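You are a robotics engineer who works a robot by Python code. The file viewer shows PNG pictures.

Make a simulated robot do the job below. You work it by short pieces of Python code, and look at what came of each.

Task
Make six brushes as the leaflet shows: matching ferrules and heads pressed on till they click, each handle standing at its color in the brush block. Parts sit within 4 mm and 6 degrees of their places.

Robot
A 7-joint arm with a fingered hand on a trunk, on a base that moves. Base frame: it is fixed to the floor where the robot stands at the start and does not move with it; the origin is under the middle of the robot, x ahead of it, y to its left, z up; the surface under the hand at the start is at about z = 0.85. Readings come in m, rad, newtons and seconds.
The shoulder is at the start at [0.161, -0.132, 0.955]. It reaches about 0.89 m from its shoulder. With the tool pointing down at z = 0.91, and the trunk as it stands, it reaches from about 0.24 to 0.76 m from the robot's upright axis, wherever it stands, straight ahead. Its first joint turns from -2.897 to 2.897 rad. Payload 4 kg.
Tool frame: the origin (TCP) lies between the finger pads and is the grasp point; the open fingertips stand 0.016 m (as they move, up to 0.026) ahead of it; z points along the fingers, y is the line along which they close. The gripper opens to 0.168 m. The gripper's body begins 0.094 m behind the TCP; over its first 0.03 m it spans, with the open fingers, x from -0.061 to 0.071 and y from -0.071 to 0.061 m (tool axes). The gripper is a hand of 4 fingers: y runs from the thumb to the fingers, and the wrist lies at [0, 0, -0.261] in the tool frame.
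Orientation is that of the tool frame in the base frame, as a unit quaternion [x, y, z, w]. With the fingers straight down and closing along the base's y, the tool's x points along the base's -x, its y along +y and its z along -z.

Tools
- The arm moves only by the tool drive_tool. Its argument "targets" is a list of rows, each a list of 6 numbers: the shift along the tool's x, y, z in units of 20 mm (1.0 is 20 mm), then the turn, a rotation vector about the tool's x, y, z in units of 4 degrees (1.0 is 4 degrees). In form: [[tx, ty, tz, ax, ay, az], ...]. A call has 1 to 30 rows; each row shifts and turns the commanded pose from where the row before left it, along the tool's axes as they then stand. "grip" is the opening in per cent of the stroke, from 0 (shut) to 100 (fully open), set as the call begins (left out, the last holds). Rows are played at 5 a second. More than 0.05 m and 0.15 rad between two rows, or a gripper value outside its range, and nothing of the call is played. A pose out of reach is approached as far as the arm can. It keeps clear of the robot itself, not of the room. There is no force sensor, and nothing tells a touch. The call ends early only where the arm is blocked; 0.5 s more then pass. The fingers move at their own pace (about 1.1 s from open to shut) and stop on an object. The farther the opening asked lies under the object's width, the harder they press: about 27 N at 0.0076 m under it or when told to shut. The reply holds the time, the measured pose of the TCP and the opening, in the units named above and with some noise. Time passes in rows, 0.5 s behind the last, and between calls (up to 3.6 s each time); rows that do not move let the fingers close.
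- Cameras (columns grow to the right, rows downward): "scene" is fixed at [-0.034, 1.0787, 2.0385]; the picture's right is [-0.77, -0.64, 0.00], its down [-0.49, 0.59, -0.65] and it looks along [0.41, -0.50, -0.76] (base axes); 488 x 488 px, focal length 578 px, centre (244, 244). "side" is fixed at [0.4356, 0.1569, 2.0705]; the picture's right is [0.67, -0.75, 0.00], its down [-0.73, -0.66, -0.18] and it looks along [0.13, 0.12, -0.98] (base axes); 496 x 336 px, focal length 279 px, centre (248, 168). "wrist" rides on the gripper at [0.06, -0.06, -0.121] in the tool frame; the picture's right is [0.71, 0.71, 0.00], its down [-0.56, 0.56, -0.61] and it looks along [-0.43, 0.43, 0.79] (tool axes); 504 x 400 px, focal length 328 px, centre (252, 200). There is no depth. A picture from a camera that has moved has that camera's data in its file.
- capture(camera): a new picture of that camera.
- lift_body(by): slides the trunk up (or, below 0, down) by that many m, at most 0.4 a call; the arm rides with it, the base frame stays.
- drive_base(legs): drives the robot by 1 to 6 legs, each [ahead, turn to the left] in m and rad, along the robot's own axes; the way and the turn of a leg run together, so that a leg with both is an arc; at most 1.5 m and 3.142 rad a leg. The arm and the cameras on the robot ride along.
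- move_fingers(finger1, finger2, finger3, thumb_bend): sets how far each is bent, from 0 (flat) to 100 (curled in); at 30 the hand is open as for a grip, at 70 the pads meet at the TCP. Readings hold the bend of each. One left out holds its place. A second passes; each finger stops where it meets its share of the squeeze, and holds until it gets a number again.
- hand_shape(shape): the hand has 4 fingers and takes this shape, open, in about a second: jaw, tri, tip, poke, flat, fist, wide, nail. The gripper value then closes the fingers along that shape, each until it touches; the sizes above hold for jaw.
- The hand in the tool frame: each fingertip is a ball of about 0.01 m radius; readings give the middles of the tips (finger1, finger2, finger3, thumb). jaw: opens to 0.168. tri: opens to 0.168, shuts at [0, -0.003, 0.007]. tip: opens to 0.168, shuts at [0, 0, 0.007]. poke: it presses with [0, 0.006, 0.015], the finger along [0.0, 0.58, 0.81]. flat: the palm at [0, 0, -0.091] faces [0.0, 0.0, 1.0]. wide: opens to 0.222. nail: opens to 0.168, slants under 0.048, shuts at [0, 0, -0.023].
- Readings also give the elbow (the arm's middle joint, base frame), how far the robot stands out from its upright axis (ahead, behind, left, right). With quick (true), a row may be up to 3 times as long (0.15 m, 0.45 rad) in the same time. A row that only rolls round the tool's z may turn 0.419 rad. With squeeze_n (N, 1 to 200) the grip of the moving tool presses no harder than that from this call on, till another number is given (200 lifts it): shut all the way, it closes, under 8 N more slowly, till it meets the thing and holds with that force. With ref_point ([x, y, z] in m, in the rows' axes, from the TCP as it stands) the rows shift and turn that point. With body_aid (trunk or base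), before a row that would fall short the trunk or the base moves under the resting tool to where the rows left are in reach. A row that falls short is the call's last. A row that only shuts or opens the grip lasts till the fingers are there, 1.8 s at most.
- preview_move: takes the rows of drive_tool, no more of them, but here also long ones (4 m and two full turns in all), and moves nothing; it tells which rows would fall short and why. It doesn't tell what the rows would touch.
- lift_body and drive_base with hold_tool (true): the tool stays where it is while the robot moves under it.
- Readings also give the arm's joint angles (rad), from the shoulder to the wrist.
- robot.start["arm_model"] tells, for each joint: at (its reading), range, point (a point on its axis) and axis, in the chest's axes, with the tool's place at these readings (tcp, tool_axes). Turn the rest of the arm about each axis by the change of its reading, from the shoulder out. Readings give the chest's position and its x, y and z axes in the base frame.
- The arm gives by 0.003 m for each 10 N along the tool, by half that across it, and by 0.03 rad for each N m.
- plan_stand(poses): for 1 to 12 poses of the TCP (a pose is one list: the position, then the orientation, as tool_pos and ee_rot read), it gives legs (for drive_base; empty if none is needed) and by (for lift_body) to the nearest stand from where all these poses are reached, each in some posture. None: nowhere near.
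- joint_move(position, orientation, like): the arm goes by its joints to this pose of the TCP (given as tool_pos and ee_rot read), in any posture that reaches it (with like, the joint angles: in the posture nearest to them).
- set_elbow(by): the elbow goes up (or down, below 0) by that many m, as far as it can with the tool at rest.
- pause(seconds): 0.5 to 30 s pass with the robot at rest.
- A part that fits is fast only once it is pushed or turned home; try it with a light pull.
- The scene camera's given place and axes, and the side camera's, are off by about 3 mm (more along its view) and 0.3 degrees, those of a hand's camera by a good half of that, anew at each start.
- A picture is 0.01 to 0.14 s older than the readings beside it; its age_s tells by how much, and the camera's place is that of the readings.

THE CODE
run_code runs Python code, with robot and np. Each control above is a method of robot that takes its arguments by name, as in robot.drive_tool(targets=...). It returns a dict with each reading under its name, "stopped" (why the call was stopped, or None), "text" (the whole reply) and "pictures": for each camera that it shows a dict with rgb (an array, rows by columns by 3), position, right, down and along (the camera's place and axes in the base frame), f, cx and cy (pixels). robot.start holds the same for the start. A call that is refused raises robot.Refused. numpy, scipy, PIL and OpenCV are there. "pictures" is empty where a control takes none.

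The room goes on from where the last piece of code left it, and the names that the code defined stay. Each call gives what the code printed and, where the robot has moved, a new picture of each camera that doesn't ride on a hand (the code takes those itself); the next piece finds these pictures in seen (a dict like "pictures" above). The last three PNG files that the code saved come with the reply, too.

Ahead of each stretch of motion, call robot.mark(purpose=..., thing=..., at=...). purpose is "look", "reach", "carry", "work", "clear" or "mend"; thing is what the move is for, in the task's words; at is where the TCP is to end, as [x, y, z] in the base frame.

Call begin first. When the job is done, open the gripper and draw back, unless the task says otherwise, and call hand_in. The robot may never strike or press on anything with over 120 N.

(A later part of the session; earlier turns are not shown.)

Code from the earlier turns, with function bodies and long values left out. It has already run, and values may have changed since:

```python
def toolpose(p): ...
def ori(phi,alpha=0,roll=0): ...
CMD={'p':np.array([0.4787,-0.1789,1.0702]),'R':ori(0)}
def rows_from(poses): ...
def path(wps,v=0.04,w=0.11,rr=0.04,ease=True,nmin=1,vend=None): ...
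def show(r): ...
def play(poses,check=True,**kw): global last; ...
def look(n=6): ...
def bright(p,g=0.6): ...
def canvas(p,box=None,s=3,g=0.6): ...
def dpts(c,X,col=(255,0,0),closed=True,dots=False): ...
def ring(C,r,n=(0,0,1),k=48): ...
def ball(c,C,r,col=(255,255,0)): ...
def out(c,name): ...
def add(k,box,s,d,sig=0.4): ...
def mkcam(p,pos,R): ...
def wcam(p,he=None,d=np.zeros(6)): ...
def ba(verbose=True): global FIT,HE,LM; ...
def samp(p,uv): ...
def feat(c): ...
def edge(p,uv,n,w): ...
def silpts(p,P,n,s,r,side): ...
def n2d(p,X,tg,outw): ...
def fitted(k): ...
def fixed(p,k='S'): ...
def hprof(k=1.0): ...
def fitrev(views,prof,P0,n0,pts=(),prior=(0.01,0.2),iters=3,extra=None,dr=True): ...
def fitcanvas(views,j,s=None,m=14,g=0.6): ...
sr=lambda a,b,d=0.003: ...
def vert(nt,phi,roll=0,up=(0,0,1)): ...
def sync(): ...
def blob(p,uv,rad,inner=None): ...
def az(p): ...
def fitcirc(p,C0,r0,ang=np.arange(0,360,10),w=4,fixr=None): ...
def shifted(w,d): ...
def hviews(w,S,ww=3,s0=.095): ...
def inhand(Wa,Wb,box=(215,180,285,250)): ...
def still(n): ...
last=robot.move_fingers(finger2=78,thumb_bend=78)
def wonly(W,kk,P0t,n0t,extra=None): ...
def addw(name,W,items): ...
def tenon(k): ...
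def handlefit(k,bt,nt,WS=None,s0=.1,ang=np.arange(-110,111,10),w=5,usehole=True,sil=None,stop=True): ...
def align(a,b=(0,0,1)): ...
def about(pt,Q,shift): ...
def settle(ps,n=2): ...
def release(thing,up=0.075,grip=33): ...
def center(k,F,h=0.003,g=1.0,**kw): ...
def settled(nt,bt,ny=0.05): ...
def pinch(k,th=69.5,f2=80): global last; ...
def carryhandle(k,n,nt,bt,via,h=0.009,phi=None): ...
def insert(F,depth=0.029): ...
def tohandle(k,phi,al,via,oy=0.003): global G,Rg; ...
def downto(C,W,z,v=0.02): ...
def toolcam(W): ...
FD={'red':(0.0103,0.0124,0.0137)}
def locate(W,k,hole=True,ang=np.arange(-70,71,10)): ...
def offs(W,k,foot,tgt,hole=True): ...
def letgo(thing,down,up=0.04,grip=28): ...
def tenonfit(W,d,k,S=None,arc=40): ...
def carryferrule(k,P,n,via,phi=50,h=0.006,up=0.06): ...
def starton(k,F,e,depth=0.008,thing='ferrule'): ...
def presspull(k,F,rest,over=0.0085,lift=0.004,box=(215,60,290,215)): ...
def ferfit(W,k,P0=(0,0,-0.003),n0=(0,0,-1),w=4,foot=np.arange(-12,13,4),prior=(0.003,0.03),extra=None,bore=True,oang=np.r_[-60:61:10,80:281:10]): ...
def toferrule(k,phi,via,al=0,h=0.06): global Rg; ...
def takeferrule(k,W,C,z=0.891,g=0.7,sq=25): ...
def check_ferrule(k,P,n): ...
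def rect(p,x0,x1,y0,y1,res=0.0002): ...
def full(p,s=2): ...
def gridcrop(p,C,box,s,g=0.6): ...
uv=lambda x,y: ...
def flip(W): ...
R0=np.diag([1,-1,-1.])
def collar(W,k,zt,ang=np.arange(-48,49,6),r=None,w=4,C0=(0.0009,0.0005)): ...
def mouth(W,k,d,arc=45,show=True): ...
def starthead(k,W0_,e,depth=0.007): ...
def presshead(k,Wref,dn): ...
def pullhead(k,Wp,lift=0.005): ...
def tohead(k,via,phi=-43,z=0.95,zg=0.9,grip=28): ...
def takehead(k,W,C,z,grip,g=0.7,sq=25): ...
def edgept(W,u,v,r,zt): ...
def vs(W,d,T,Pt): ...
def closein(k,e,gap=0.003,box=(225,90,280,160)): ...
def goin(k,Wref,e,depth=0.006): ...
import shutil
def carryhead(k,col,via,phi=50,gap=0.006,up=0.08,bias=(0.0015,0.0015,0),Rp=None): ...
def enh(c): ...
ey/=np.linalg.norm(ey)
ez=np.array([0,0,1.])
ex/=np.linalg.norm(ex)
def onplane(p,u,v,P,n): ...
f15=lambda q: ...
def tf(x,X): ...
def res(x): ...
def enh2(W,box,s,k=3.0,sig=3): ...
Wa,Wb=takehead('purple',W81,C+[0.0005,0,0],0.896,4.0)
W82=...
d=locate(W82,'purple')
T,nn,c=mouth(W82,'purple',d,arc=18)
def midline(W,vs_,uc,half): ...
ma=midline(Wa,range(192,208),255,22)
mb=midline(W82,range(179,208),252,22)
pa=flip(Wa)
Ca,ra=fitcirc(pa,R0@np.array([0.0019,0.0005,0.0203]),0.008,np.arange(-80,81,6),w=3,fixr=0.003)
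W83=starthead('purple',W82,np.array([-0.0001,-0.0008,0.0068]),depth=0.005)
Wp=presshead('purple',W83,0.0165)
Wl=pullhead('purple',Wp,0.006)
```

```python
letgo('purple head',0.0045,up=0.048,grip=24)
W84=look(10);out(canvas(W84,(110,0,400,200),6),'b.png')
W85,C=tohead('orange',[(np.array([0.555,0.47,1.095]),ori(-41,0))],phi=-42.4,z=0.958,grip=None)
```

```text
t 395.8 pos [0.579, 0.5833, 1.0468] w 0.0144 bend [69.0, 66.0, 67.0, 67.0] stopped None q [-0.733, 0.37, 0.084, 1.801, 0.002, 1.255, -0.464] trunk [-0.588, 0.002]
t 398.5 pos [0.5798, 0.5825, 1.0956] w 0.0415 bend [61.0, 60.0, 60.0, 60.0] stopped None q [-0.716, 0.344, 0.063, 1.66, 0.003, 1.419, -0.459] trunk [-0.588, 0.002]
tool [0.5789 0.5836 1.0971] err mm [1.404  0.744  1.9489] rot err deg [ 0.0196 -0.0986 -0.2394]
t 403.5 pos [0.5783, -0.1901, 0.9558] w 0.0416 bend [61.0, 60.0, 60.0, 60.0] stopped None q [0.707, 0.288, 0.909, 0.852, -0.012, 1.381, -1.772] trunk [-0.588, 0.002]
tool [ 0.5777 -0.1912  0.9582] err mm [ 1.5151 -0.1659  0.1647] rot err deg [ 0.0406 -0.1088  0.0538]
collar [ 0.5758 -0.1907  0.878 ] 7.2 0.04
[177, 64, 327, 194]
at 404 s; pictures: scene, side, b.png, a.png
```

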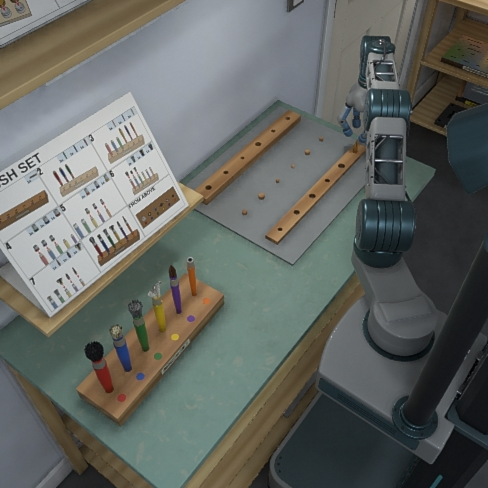

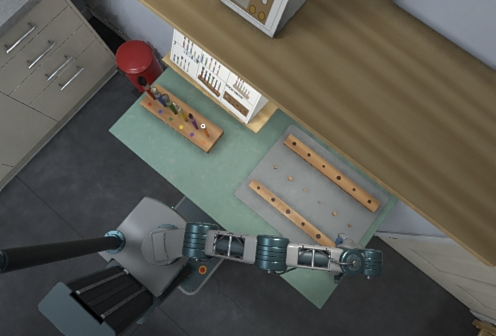

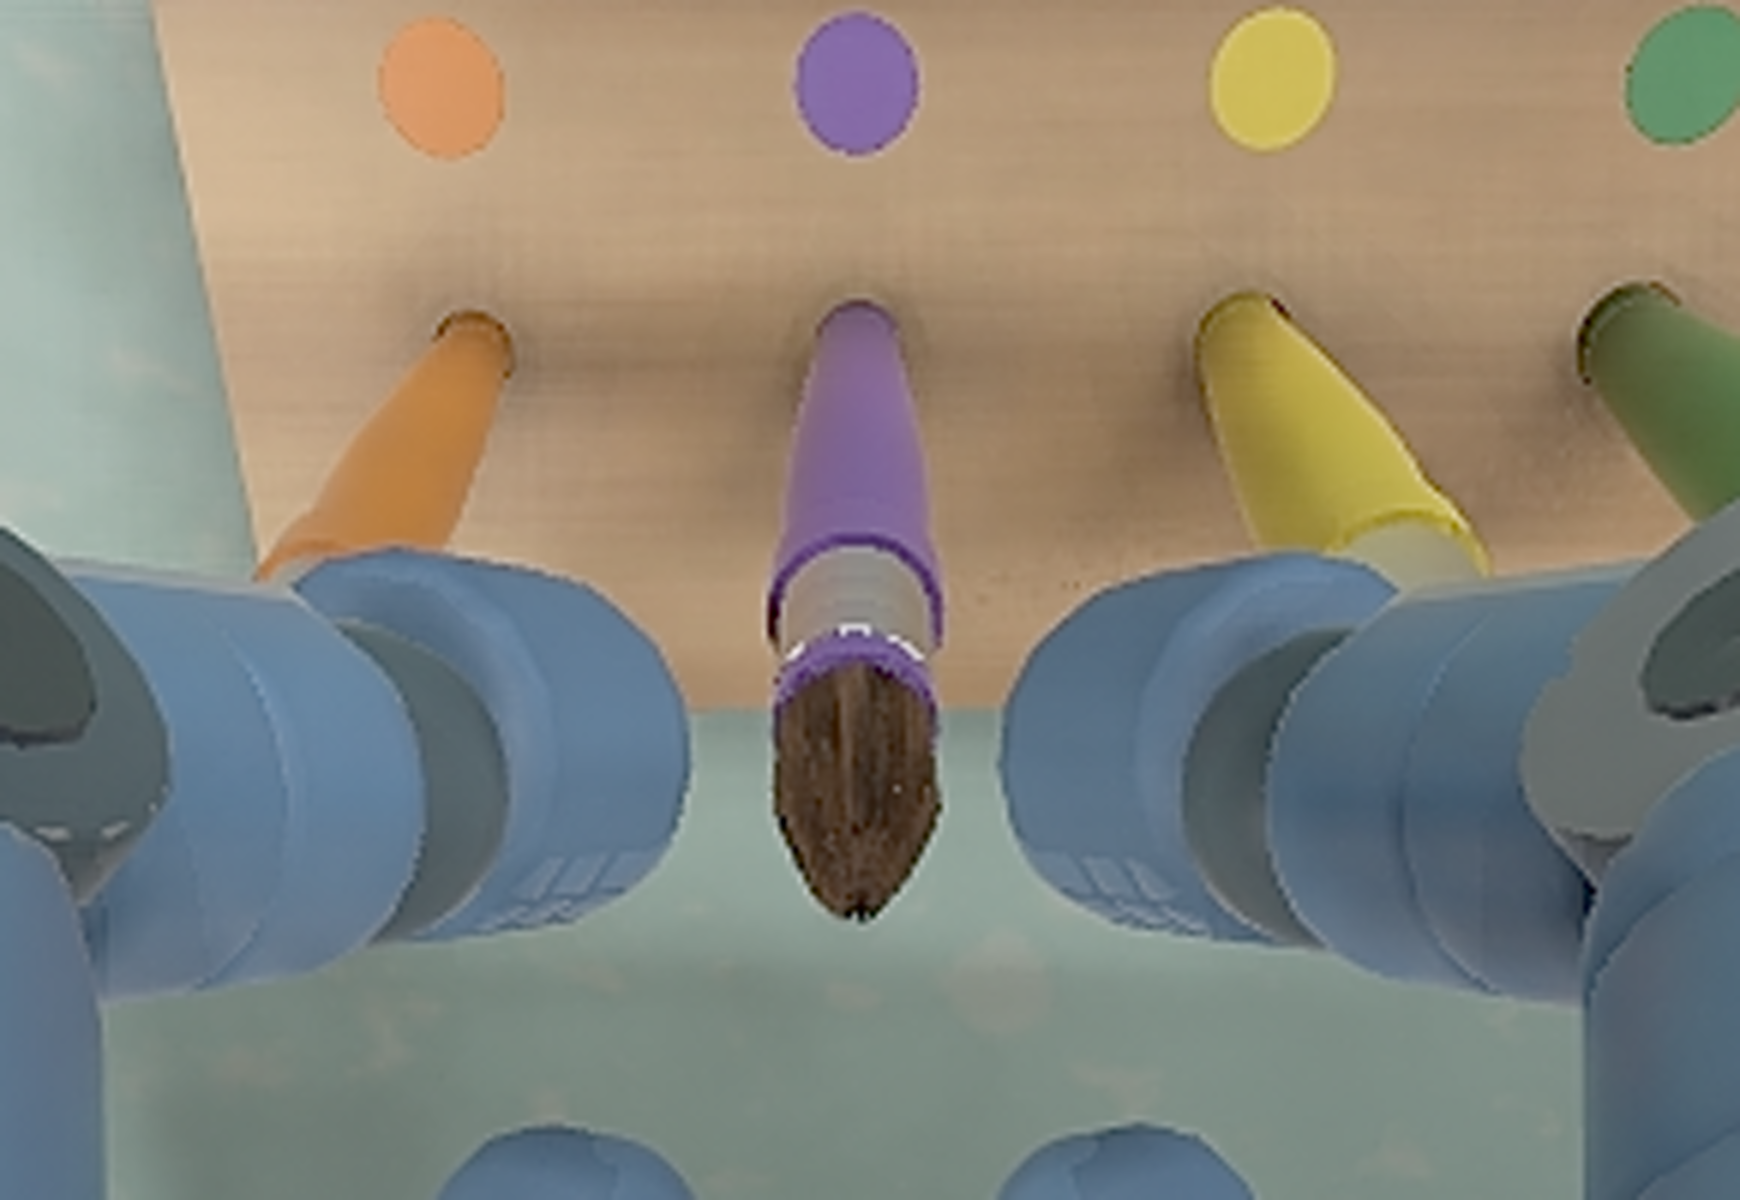

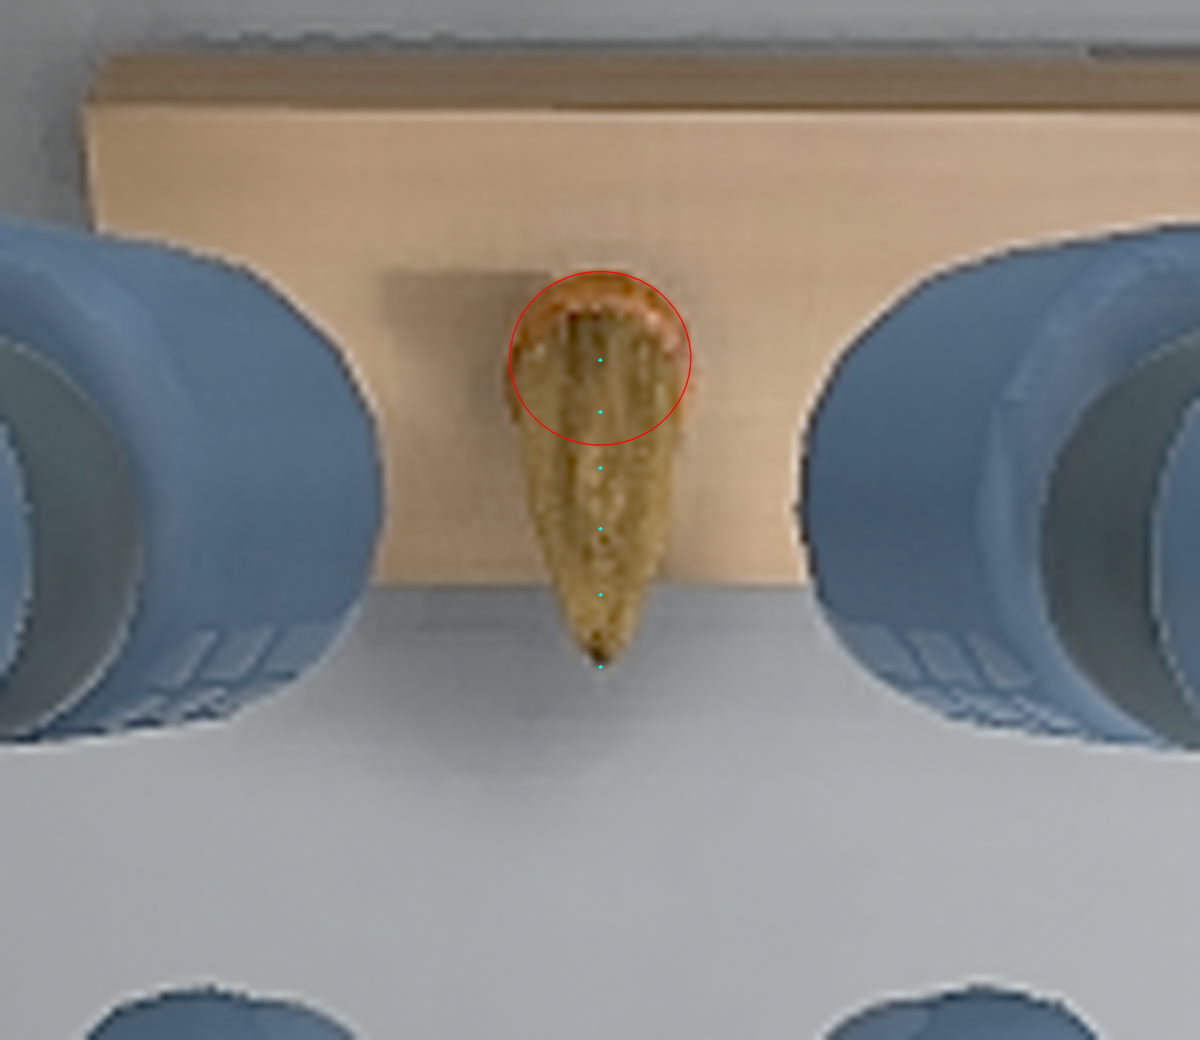

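```python
dd_=(C+[0.0006,0,0]-W85['t'])*0.6;p=np.array([CMD['p'][0]+dd_[0],CMD['p'][1]+dd_[1],0.896])
play(path([(np.array([p[0],p[1],0.932]),None),(p,None)],v=0.02,rr=0.01))
Wa=look(10);pa=flip(Wa);zt=Wa['t'][2]-0.876
Ca,ra=fitcirc(pa,R0@(Wa['R'].T@(np.r_[C[0]+0.0007,C[1],0.876]-Wa['t'])),0.0071,np.arange(-80,81,6),w=5,fixr=0.0005);Ca,ra=fitcirc(pa,Ca,ra,np.arange(-80,81,6),w=2,fixr=0.002)
print('collar ex,ey,zt',Ca@ex*1e3,Ca@ey*1e3,zt,ra,fitcirc.med)
out(canvas(Wa,(195,100,310,250),7),'a.png')
```

```text
t 405.1 pos [0.5767, -0.1901, 0.8955] w 0.0416 bend [61.0, 60.0, 60.0, 60.0] stopped None q [0.681, 0.321, 0.967, 0.965, -0.007, 1.21, -1.785] trunk [-0.588, 0.002]
tool [ 0.5774 -0.1893  0.8954] err mm [ 1.9958  1.4094 -0.6207] rot err deg [ 0.1088 -0.1152  0.1346]
collar ex,ey,zt -0.12688357496677252 -1.2343589171861298 0.019379324245246687 0.006920885892953658 0.04242032080821607
at 405 s; pictures: scene, side, a.png
```

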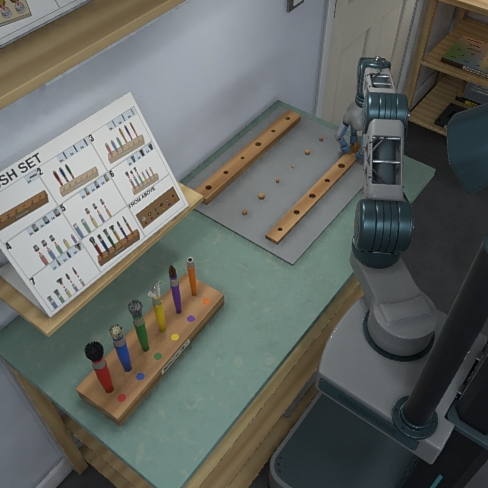

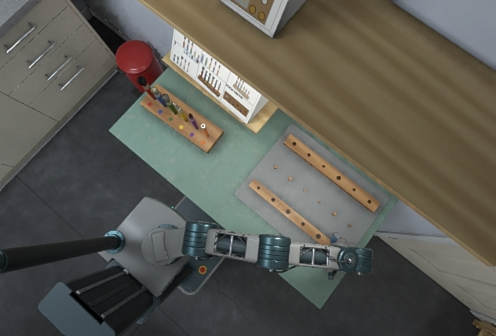

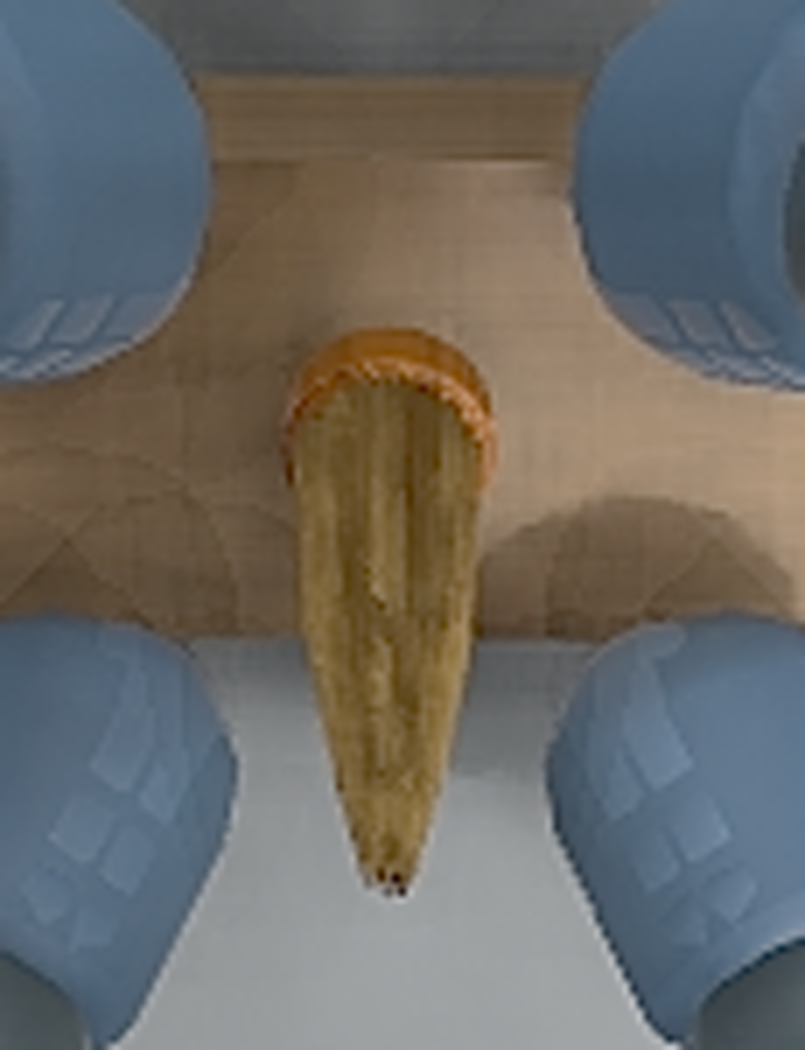

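```python
play(still(3),grip=1.5,squeeze_n=25);print(last['fingertips'])
Wb=look(10);out([canvas(Wa,(195,100,310,250),7),canvas(Wb,(195,100,310,250),7)],'b.png')
```

```text
t 407.4 pos [0.5769, -0.1902, 0.8958] w 0.0115 bend [70.0, 69.0, 67.0, 67.0] stopped None q [0.681, 0.321, 0.967, 0.965, -0.007, 1.208, -1.785] trunk [-0.588, 0.002]
[[0.0105, -0.0001, 0.0047], [0.0003, 0.0135, 0.0053], [-0.0162, 0.0, 0.0059], [-0.0002, -0.0131, 0.0055]]
tool [ 0.5776 -0.1894  0.8956] err mm [ 2.1883  1.3214 -0.3583] rot err deg [ 0.0645 -0.1592  0.1383]
at 407 s; pictures: scene, side, b.png
```

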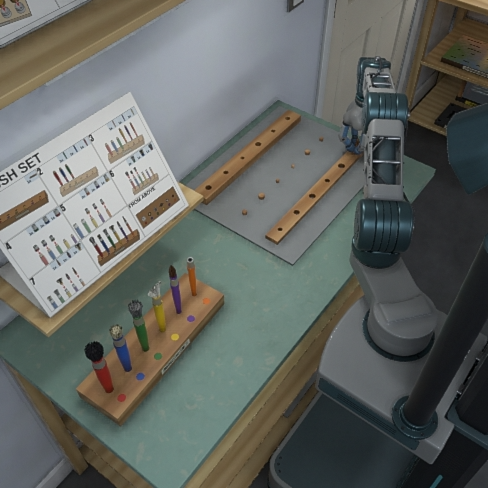

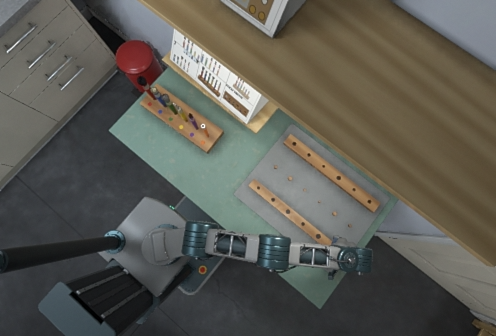

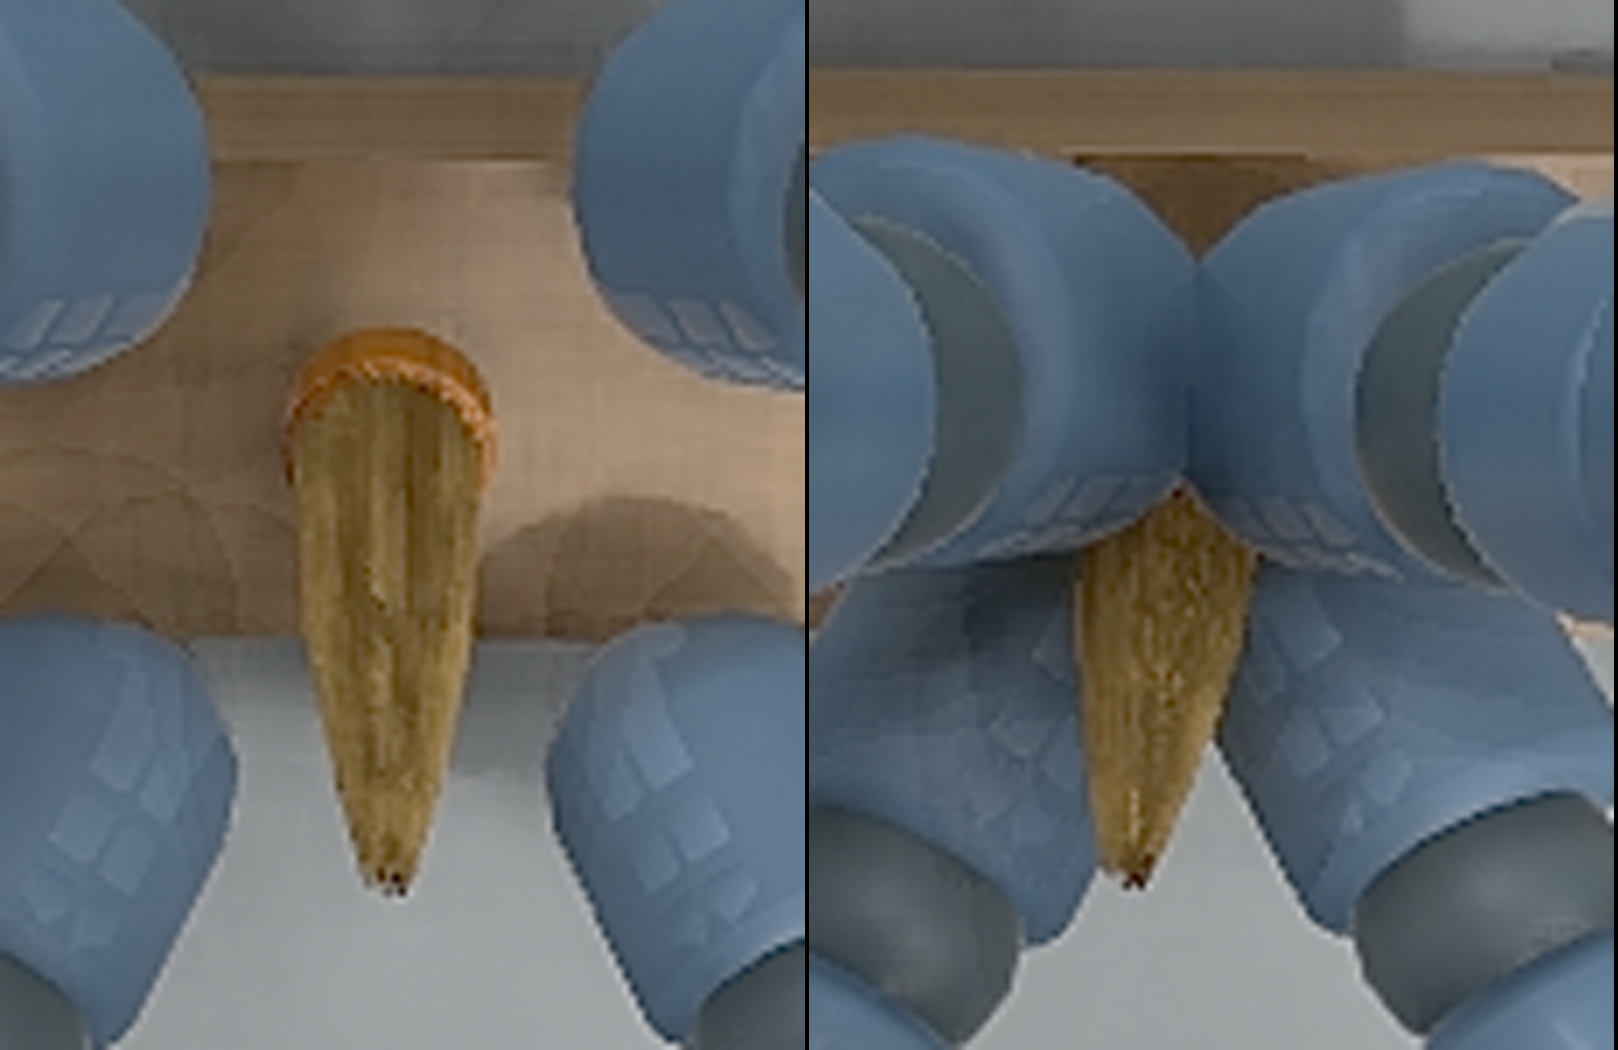

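```python
rgt=ori(-40,0)@R0@ex;Rp=align(np.array([0,0,1])-rgt*np.tan(np.radians(3.0)))@ori(-40,0)
colo=R0@(ex*(-0.0008)+ey*(-0.001))+[0,0,0.0195]
W86,S86=carryhead('orange',colo,[(np.array([0.55,0.2,1.07]),ori(-41,0)),(np.array([0.565,0.45,1.09]),Rp)],gap=0.008,bias=(0.002,0.0,0),up=0.075,Rp=Rp)
d=locate(W86,'orange');T,nn,c=mouth(W86,'orange',d,arc=18)
out([c,canvas(W86,(230,100,275,155),18)],'b.png');out([canvas(W_,(226,160,276,235),11) for W_ in(Wa,Wb,W86)],'c.png')
```

```text
t 413.1 pos [0.5858, 0.5244, 1.0611] w 0.0115 bend [70.0, 69.0, 67.0, 67.0] stopped None q [-0.66, 0.349, 0.016, 1.827, 0.195, 1.302, -0.702] trunk [-0.588, 0.002]
[[0.0099, -0.0008, 0.0041], [-0.0001, 0.0117, 0.0056], [-0.0162, 0.0, 0.0059], [-0.0002, -0.0114, 0.0054]]
tool [0.5845 0.5233 1.0659] err mm [ 0.8915 -0.9636  1.4885] rot err deg [ 0.0058 -0.5203 -0.3972]
dot [ 0.9 -1.1  0. ] r 8.97 med 0.04 hole [0.6 0.3 0. ] r 5.62 med 0.10
fit P [0.5845 0.5228 1.025 ] n [-0.0013  0.0044  1.    ] lean deg 0.3 sd mm [0.28 0.26 0.4 ] sd deg [0.25 0.15] dr [0.64 0.01] med px [0.1  0.08]
mouth - FT mm [-0.2  0.4 -0. ]
at 413 s; pictures: scene, side, a.png, b.png, c.png
```

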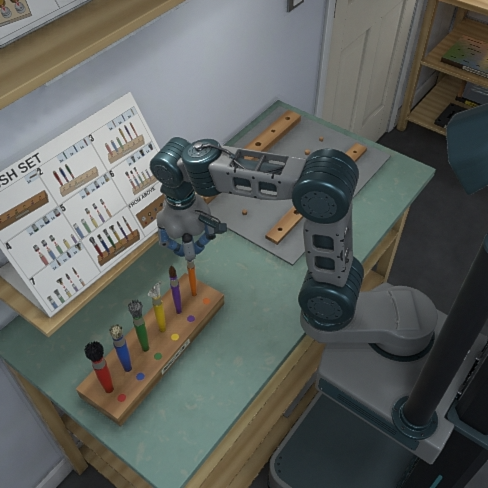

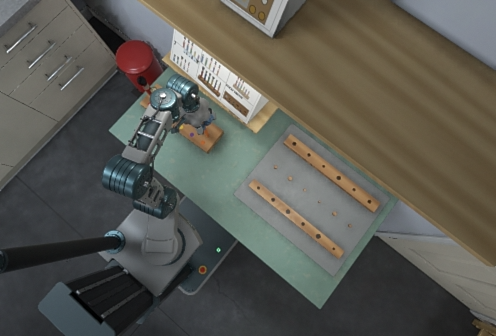

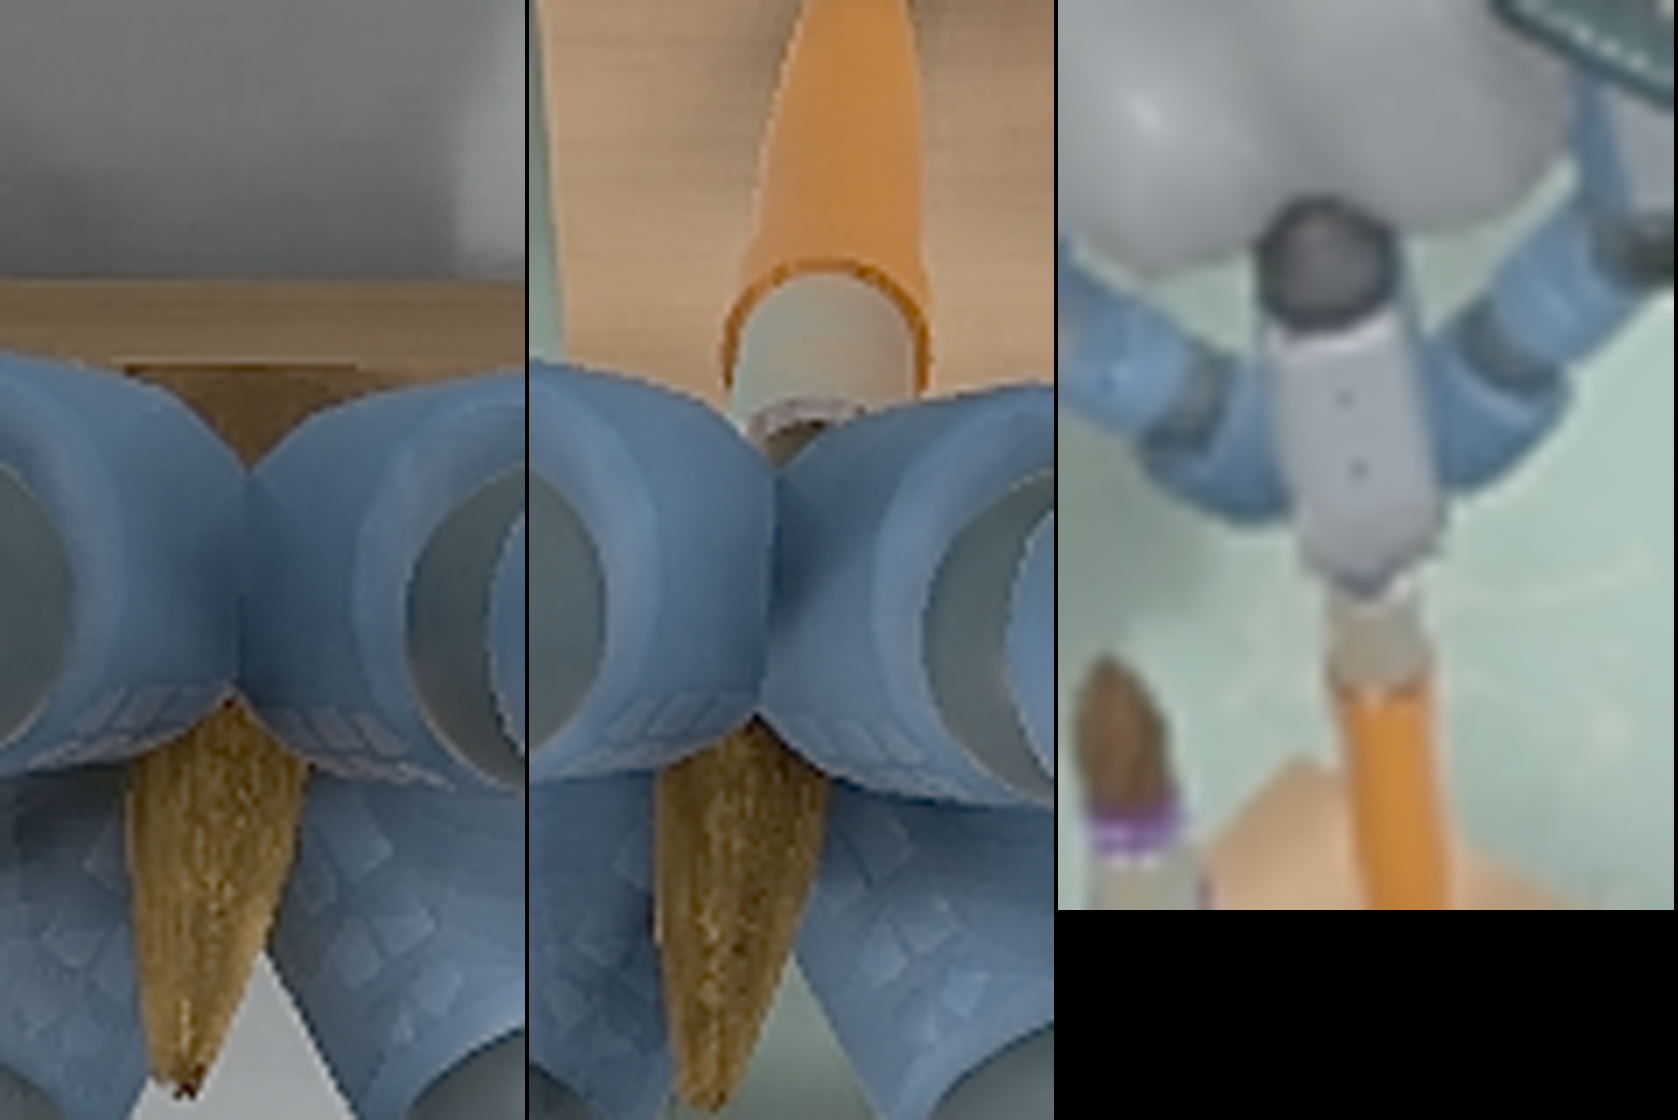

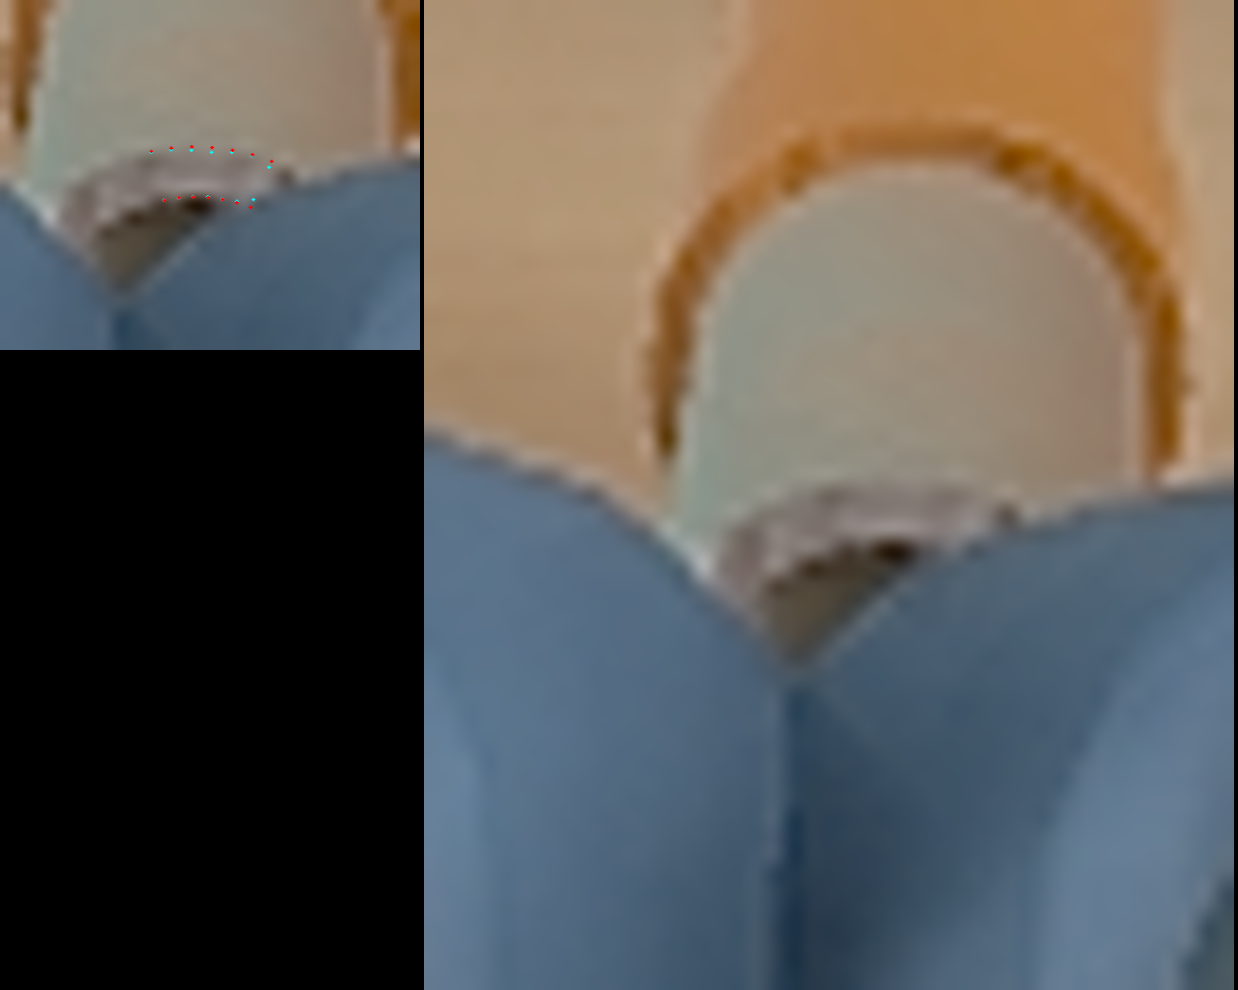

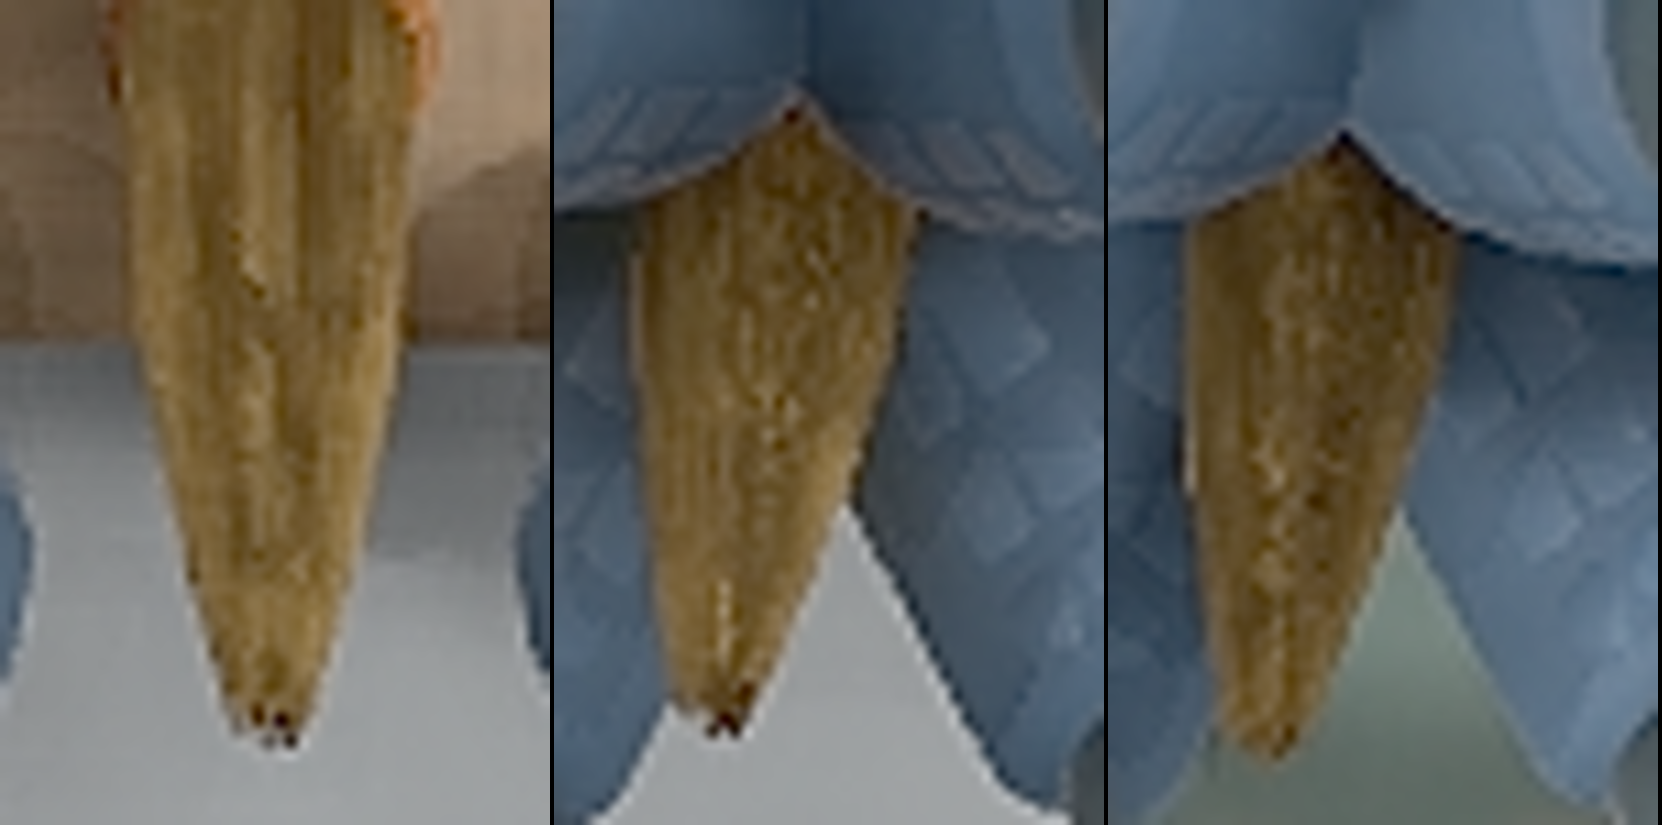

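```python
W87=look(24)
def sides(W,vs_,cen,hw):
    im=W['rgbf'];f=im[...,0]-im[...,2] if W is not Wa else None
    o=[]
    for v in vs_:
        c=cen(v);h=hw(v);e=[]
        for sgn in(-1,1):
            us=c+sgn*np.arange(h-3.5,h+3.51,0.1);pts=np.stack([us,np.full_like(us,v)],-1)
            col=np.mean([samp(W,pts+[0,dv]) for dv in(-1,0,1)],0)
            a=col[:8].mean(0);b=col[-8:].mean(0);ch=col[:,2]/(col.sum(1)+1);ca=ch[:8].mean();cb=ch[-8:].mean()
            t=(ch-ca)/(cb-ca);j=np.argmax(t>0.5);e.append(us[j])
        o.append((v,(e[0]+e[1])/2,e[1]-e[0]))
    return np.array(o)
vv=np.arange(184,223,2.)
A=sides(Wa,vv,lambda v:250.5,lambda v:np.interp(v,[184,205,222],[12.4,8.8,5]))
B=sides(Wb,vv,lambda v:np.interp(v,[184,222],[245.8,241]),lambda v:np.interp(v,[184,205,222],[12.6,9,4.5]))
Cc=sides(W87,vv,lambda v:np.interp(v,[184,222],[245.3,240.5]),lambda v:np.interp(v,[184,205,222],[12.6,9,5]))
print(np.c_[A,B[:,1:],Cc[:,1:]].round(1))
a=enh2(Wb,(228,165,266,232),14);b=enh2(W87,(228,165,266,232),14);out([enh2(Wa,(232,165,270,232),14),a,b],'a.png')
out([canvas(Wb,(150,100,360,270),4),canvas(W87,(150,100,360,270),4)],'b.png')
```

```text
tool [0.5845 0.5233 1.0659] err mm [ 0.8915 -0.9636  1.4885] rot err deg [ 0.0058 -0.5203 -0.3972]
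[[184.  249.6  25.4 245.5  26.2 245.7  25.3]
 [186.  249.1  24.1 245.2  25.7 245.4  24.8]
 [188.  249.   23.6 245.4  25.  245.1  24.5]
 [190.  249.2  20.8 245.3  24.9 244.9  23.9]
 [192.  250.8  24.3 245.3  24.4 244.7  23.7]
 [194.  250.8  23.6 245.   23.4 244.4  23. ]
 [196.  250.7  22.3 244.8  22.6 244.   22.1]
 [198.  250.8  21.3 244.6  22.  243.5  21.6]
 [200.  250.6  20.  244.4  21.4 243.1  21.3]
 [202.  250.6  18.9 244.2  20.8 242.7  20.5]
 [204.  250.5  18.1 244.   20.  242.6  19.6]
 [206.  250.6  17.5 243.   17.4 242.6  18.5]
 [208.  250.6  16.2 242.7  16.1 242.5  17.4]
 [210.  250.5  15.2 242.4  15.1 242.2  16.4]
 [212.  250.4  14.5 242.2  14.5 241.9  15.4]
 [214.  250.6  13.1 241.8  13.1 241.7  14.5]
 [216.  250.6  12.1 241.5  11.9 241.5  13.2]
 [218.  250.6  10.9 241.3  10.8 241.4  12.2]
 [220.  250.6   9.9 241.    9.7 241.1  10.6]
 [222.  250.5   8.6 240.6   8.1 240.7   9.4]]
at 413 s; pictures: a.png, b.png
```

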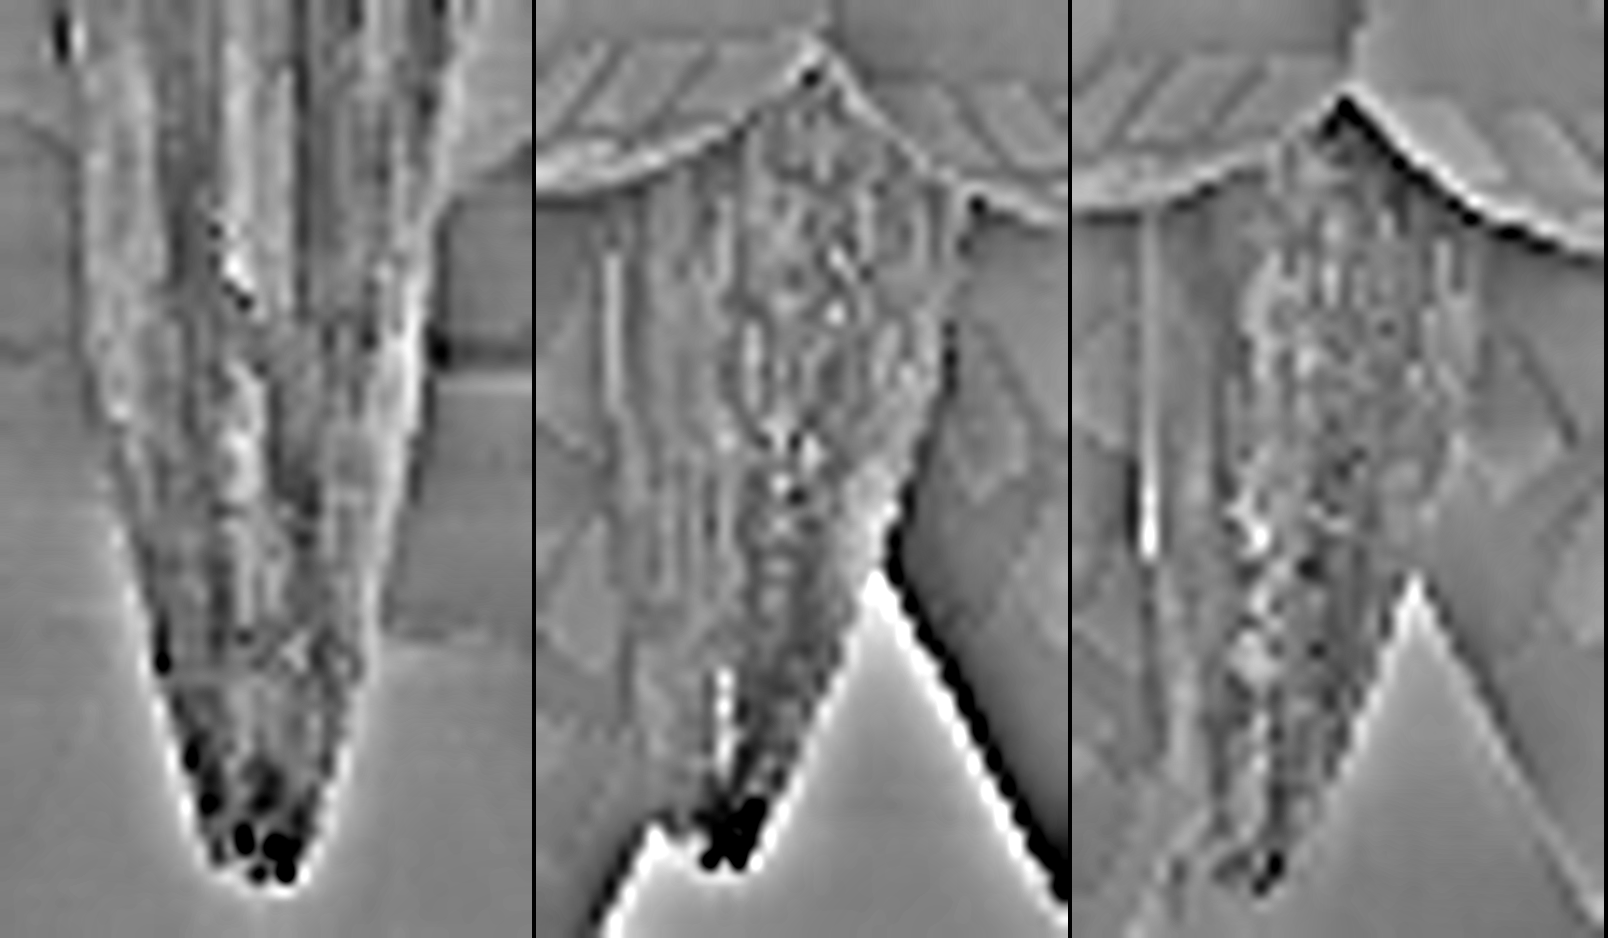

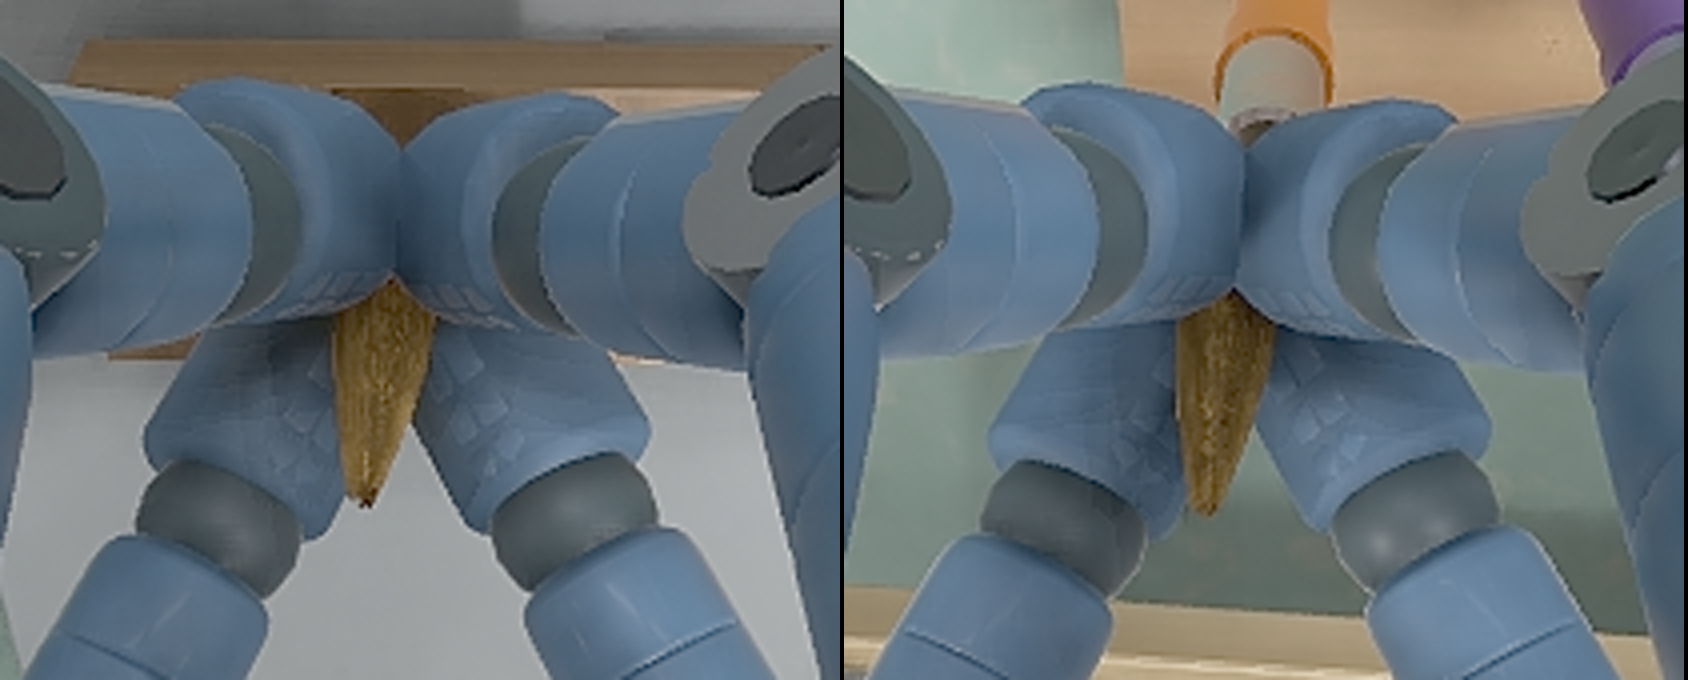

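```python
SE=R0@(ex*(-0.00025)+ey*(-0.0009))+[0,0,0.0318]
e=vs(W87,d,T,SE);print('vs mouth',e*1e3,'axis',W87['R']@R0@(ez-ex*0.065))
W88,d=closein('orange',e-[0,0,0.001],gap=0.003,box=(225,95,280,145))
T2,nn,c=mouth(W88,'orange',d,arc=6);print('vs mouth',vs(W88,d,T,SE)*1e3,vs(W88,d,T2,SE)*1e3)
w=shifted(wcam(W88),d);c=canvas(w,(225,95,280,150),16);dpts(c,ring(T,FD['orange'][0]),(0,255,0));dpts(c,ring(T,FD['orange'][1]),(0,255,0));dpts(c,ring(W88['t']+d+W88['R']@SE,0.005),(255,0,0));dpts(c,ring(T-[0,0,0.0265],FD['orange'][2]),(0,0,255));out(c,'a.png')
```

```text
vs mouth [ 0.3707 -2.4876  9.1913] axis [-0.0082 -0.0126  1.002 ]
t 413.8 pos [0.5848, 0.5271, 1.0569] w 0.0115 bend [70.0, 69.0, 67.0, 67.0] stopped None q [-0.665, 0.351, 0.023, 1.838, 0.185, 1.285, -0.686] trunk [-0.588, 0.002]
tool [0.5858 0.5265 1.0586] err mm [ 2.6151 -0.3323 -0.5974] rot err deg [ 0.0657 -0.4022 -0.4025]
dot [-0.1 -1.5  0. ] r 8.93 med 0.03
fit P [0.5843 0.5223 1.025 ] n [-0.0029  0.      1.    ] lean deg 0.2 sd mm [0.29 0.34 0.4 ] sd deg [0.25 0.2 ] dr [ 0.6 -0. ] med px [0.05 0.1 ]
mouth - FT mm [-0.4 -0.1 -0. ]
vs mouth [0.6902 0.2162 1.9131] [0.8949 0.6999 1.8972]
at 414 s; pictures: scene, side, a.png
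```

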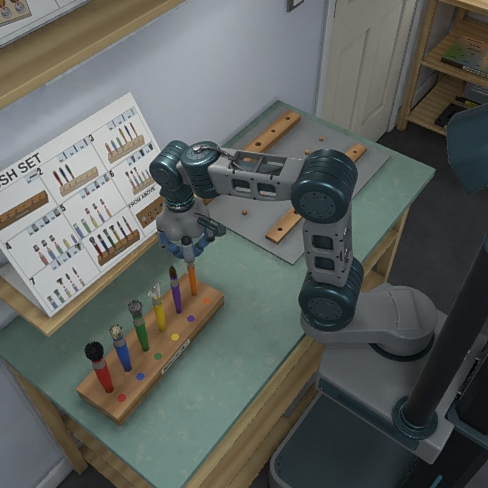

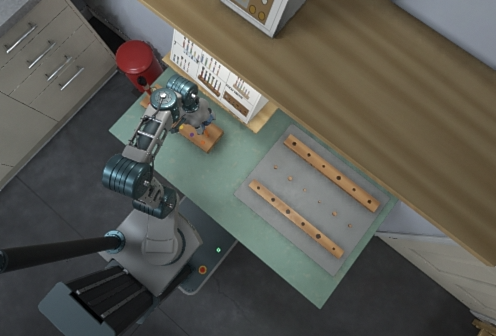

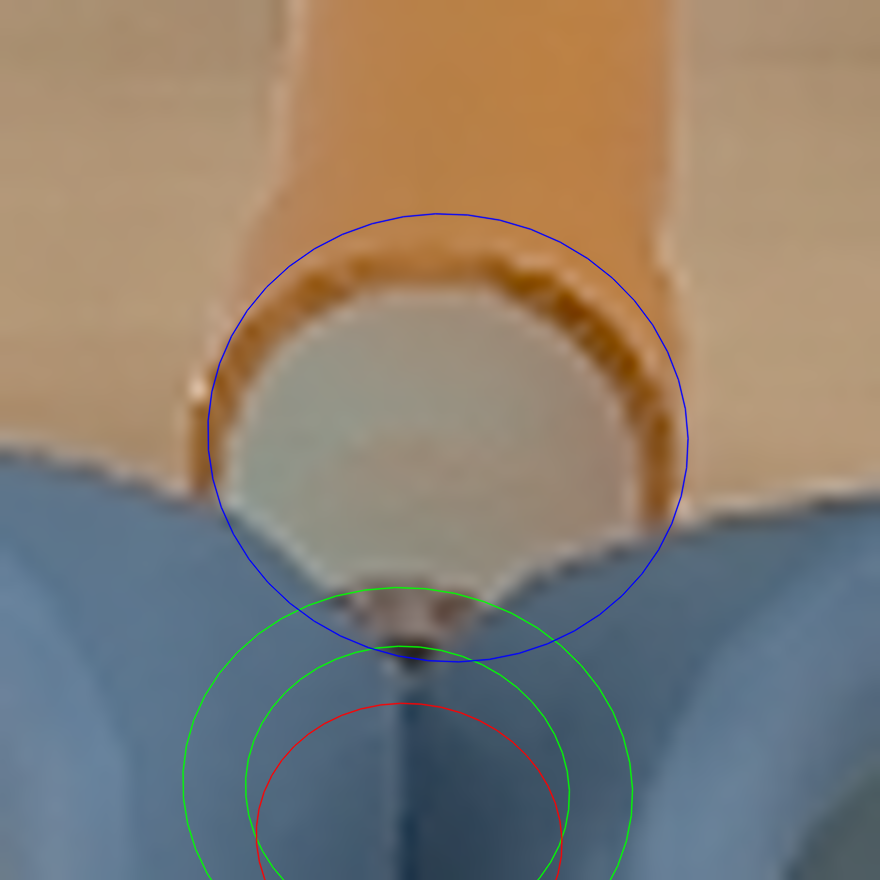

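```python
BX=(212,70,292,235)
W89=goin('orange',W88,np.array([0.0007,0.0006,0.003]),depth=0.0045)
```

```text
t 415.3 pos [0.5847, 0.5269, 1.0518] w 0.0117 bend [70.0, 69.0, 67.0, 67.0] stopped None q [-0.665, 0.354, 0.026, 1.857, 0.173, 1.262, -0.677] trunk [-0.588, 0.002]
[[0.0099, -0.0008, 0.0041], [-0.0001, 0.0117, 0.0056], [-0.0145, -0.0005, 0.0056], [-0.0002, -0.0114, 0.0054]]
tool [0.5853 0.5271 1.0522] err mm [2.7885 0.8866 0.4279] rot err deg [ 0.0826 -0.4851 -0.3465]
dot [ 0.5 -2.9  0. ] r 8.89 med 0.04
tool vs FT [ 1.1  1.8 27.2]
at 415 s; pictures: scene, side, a.png
```

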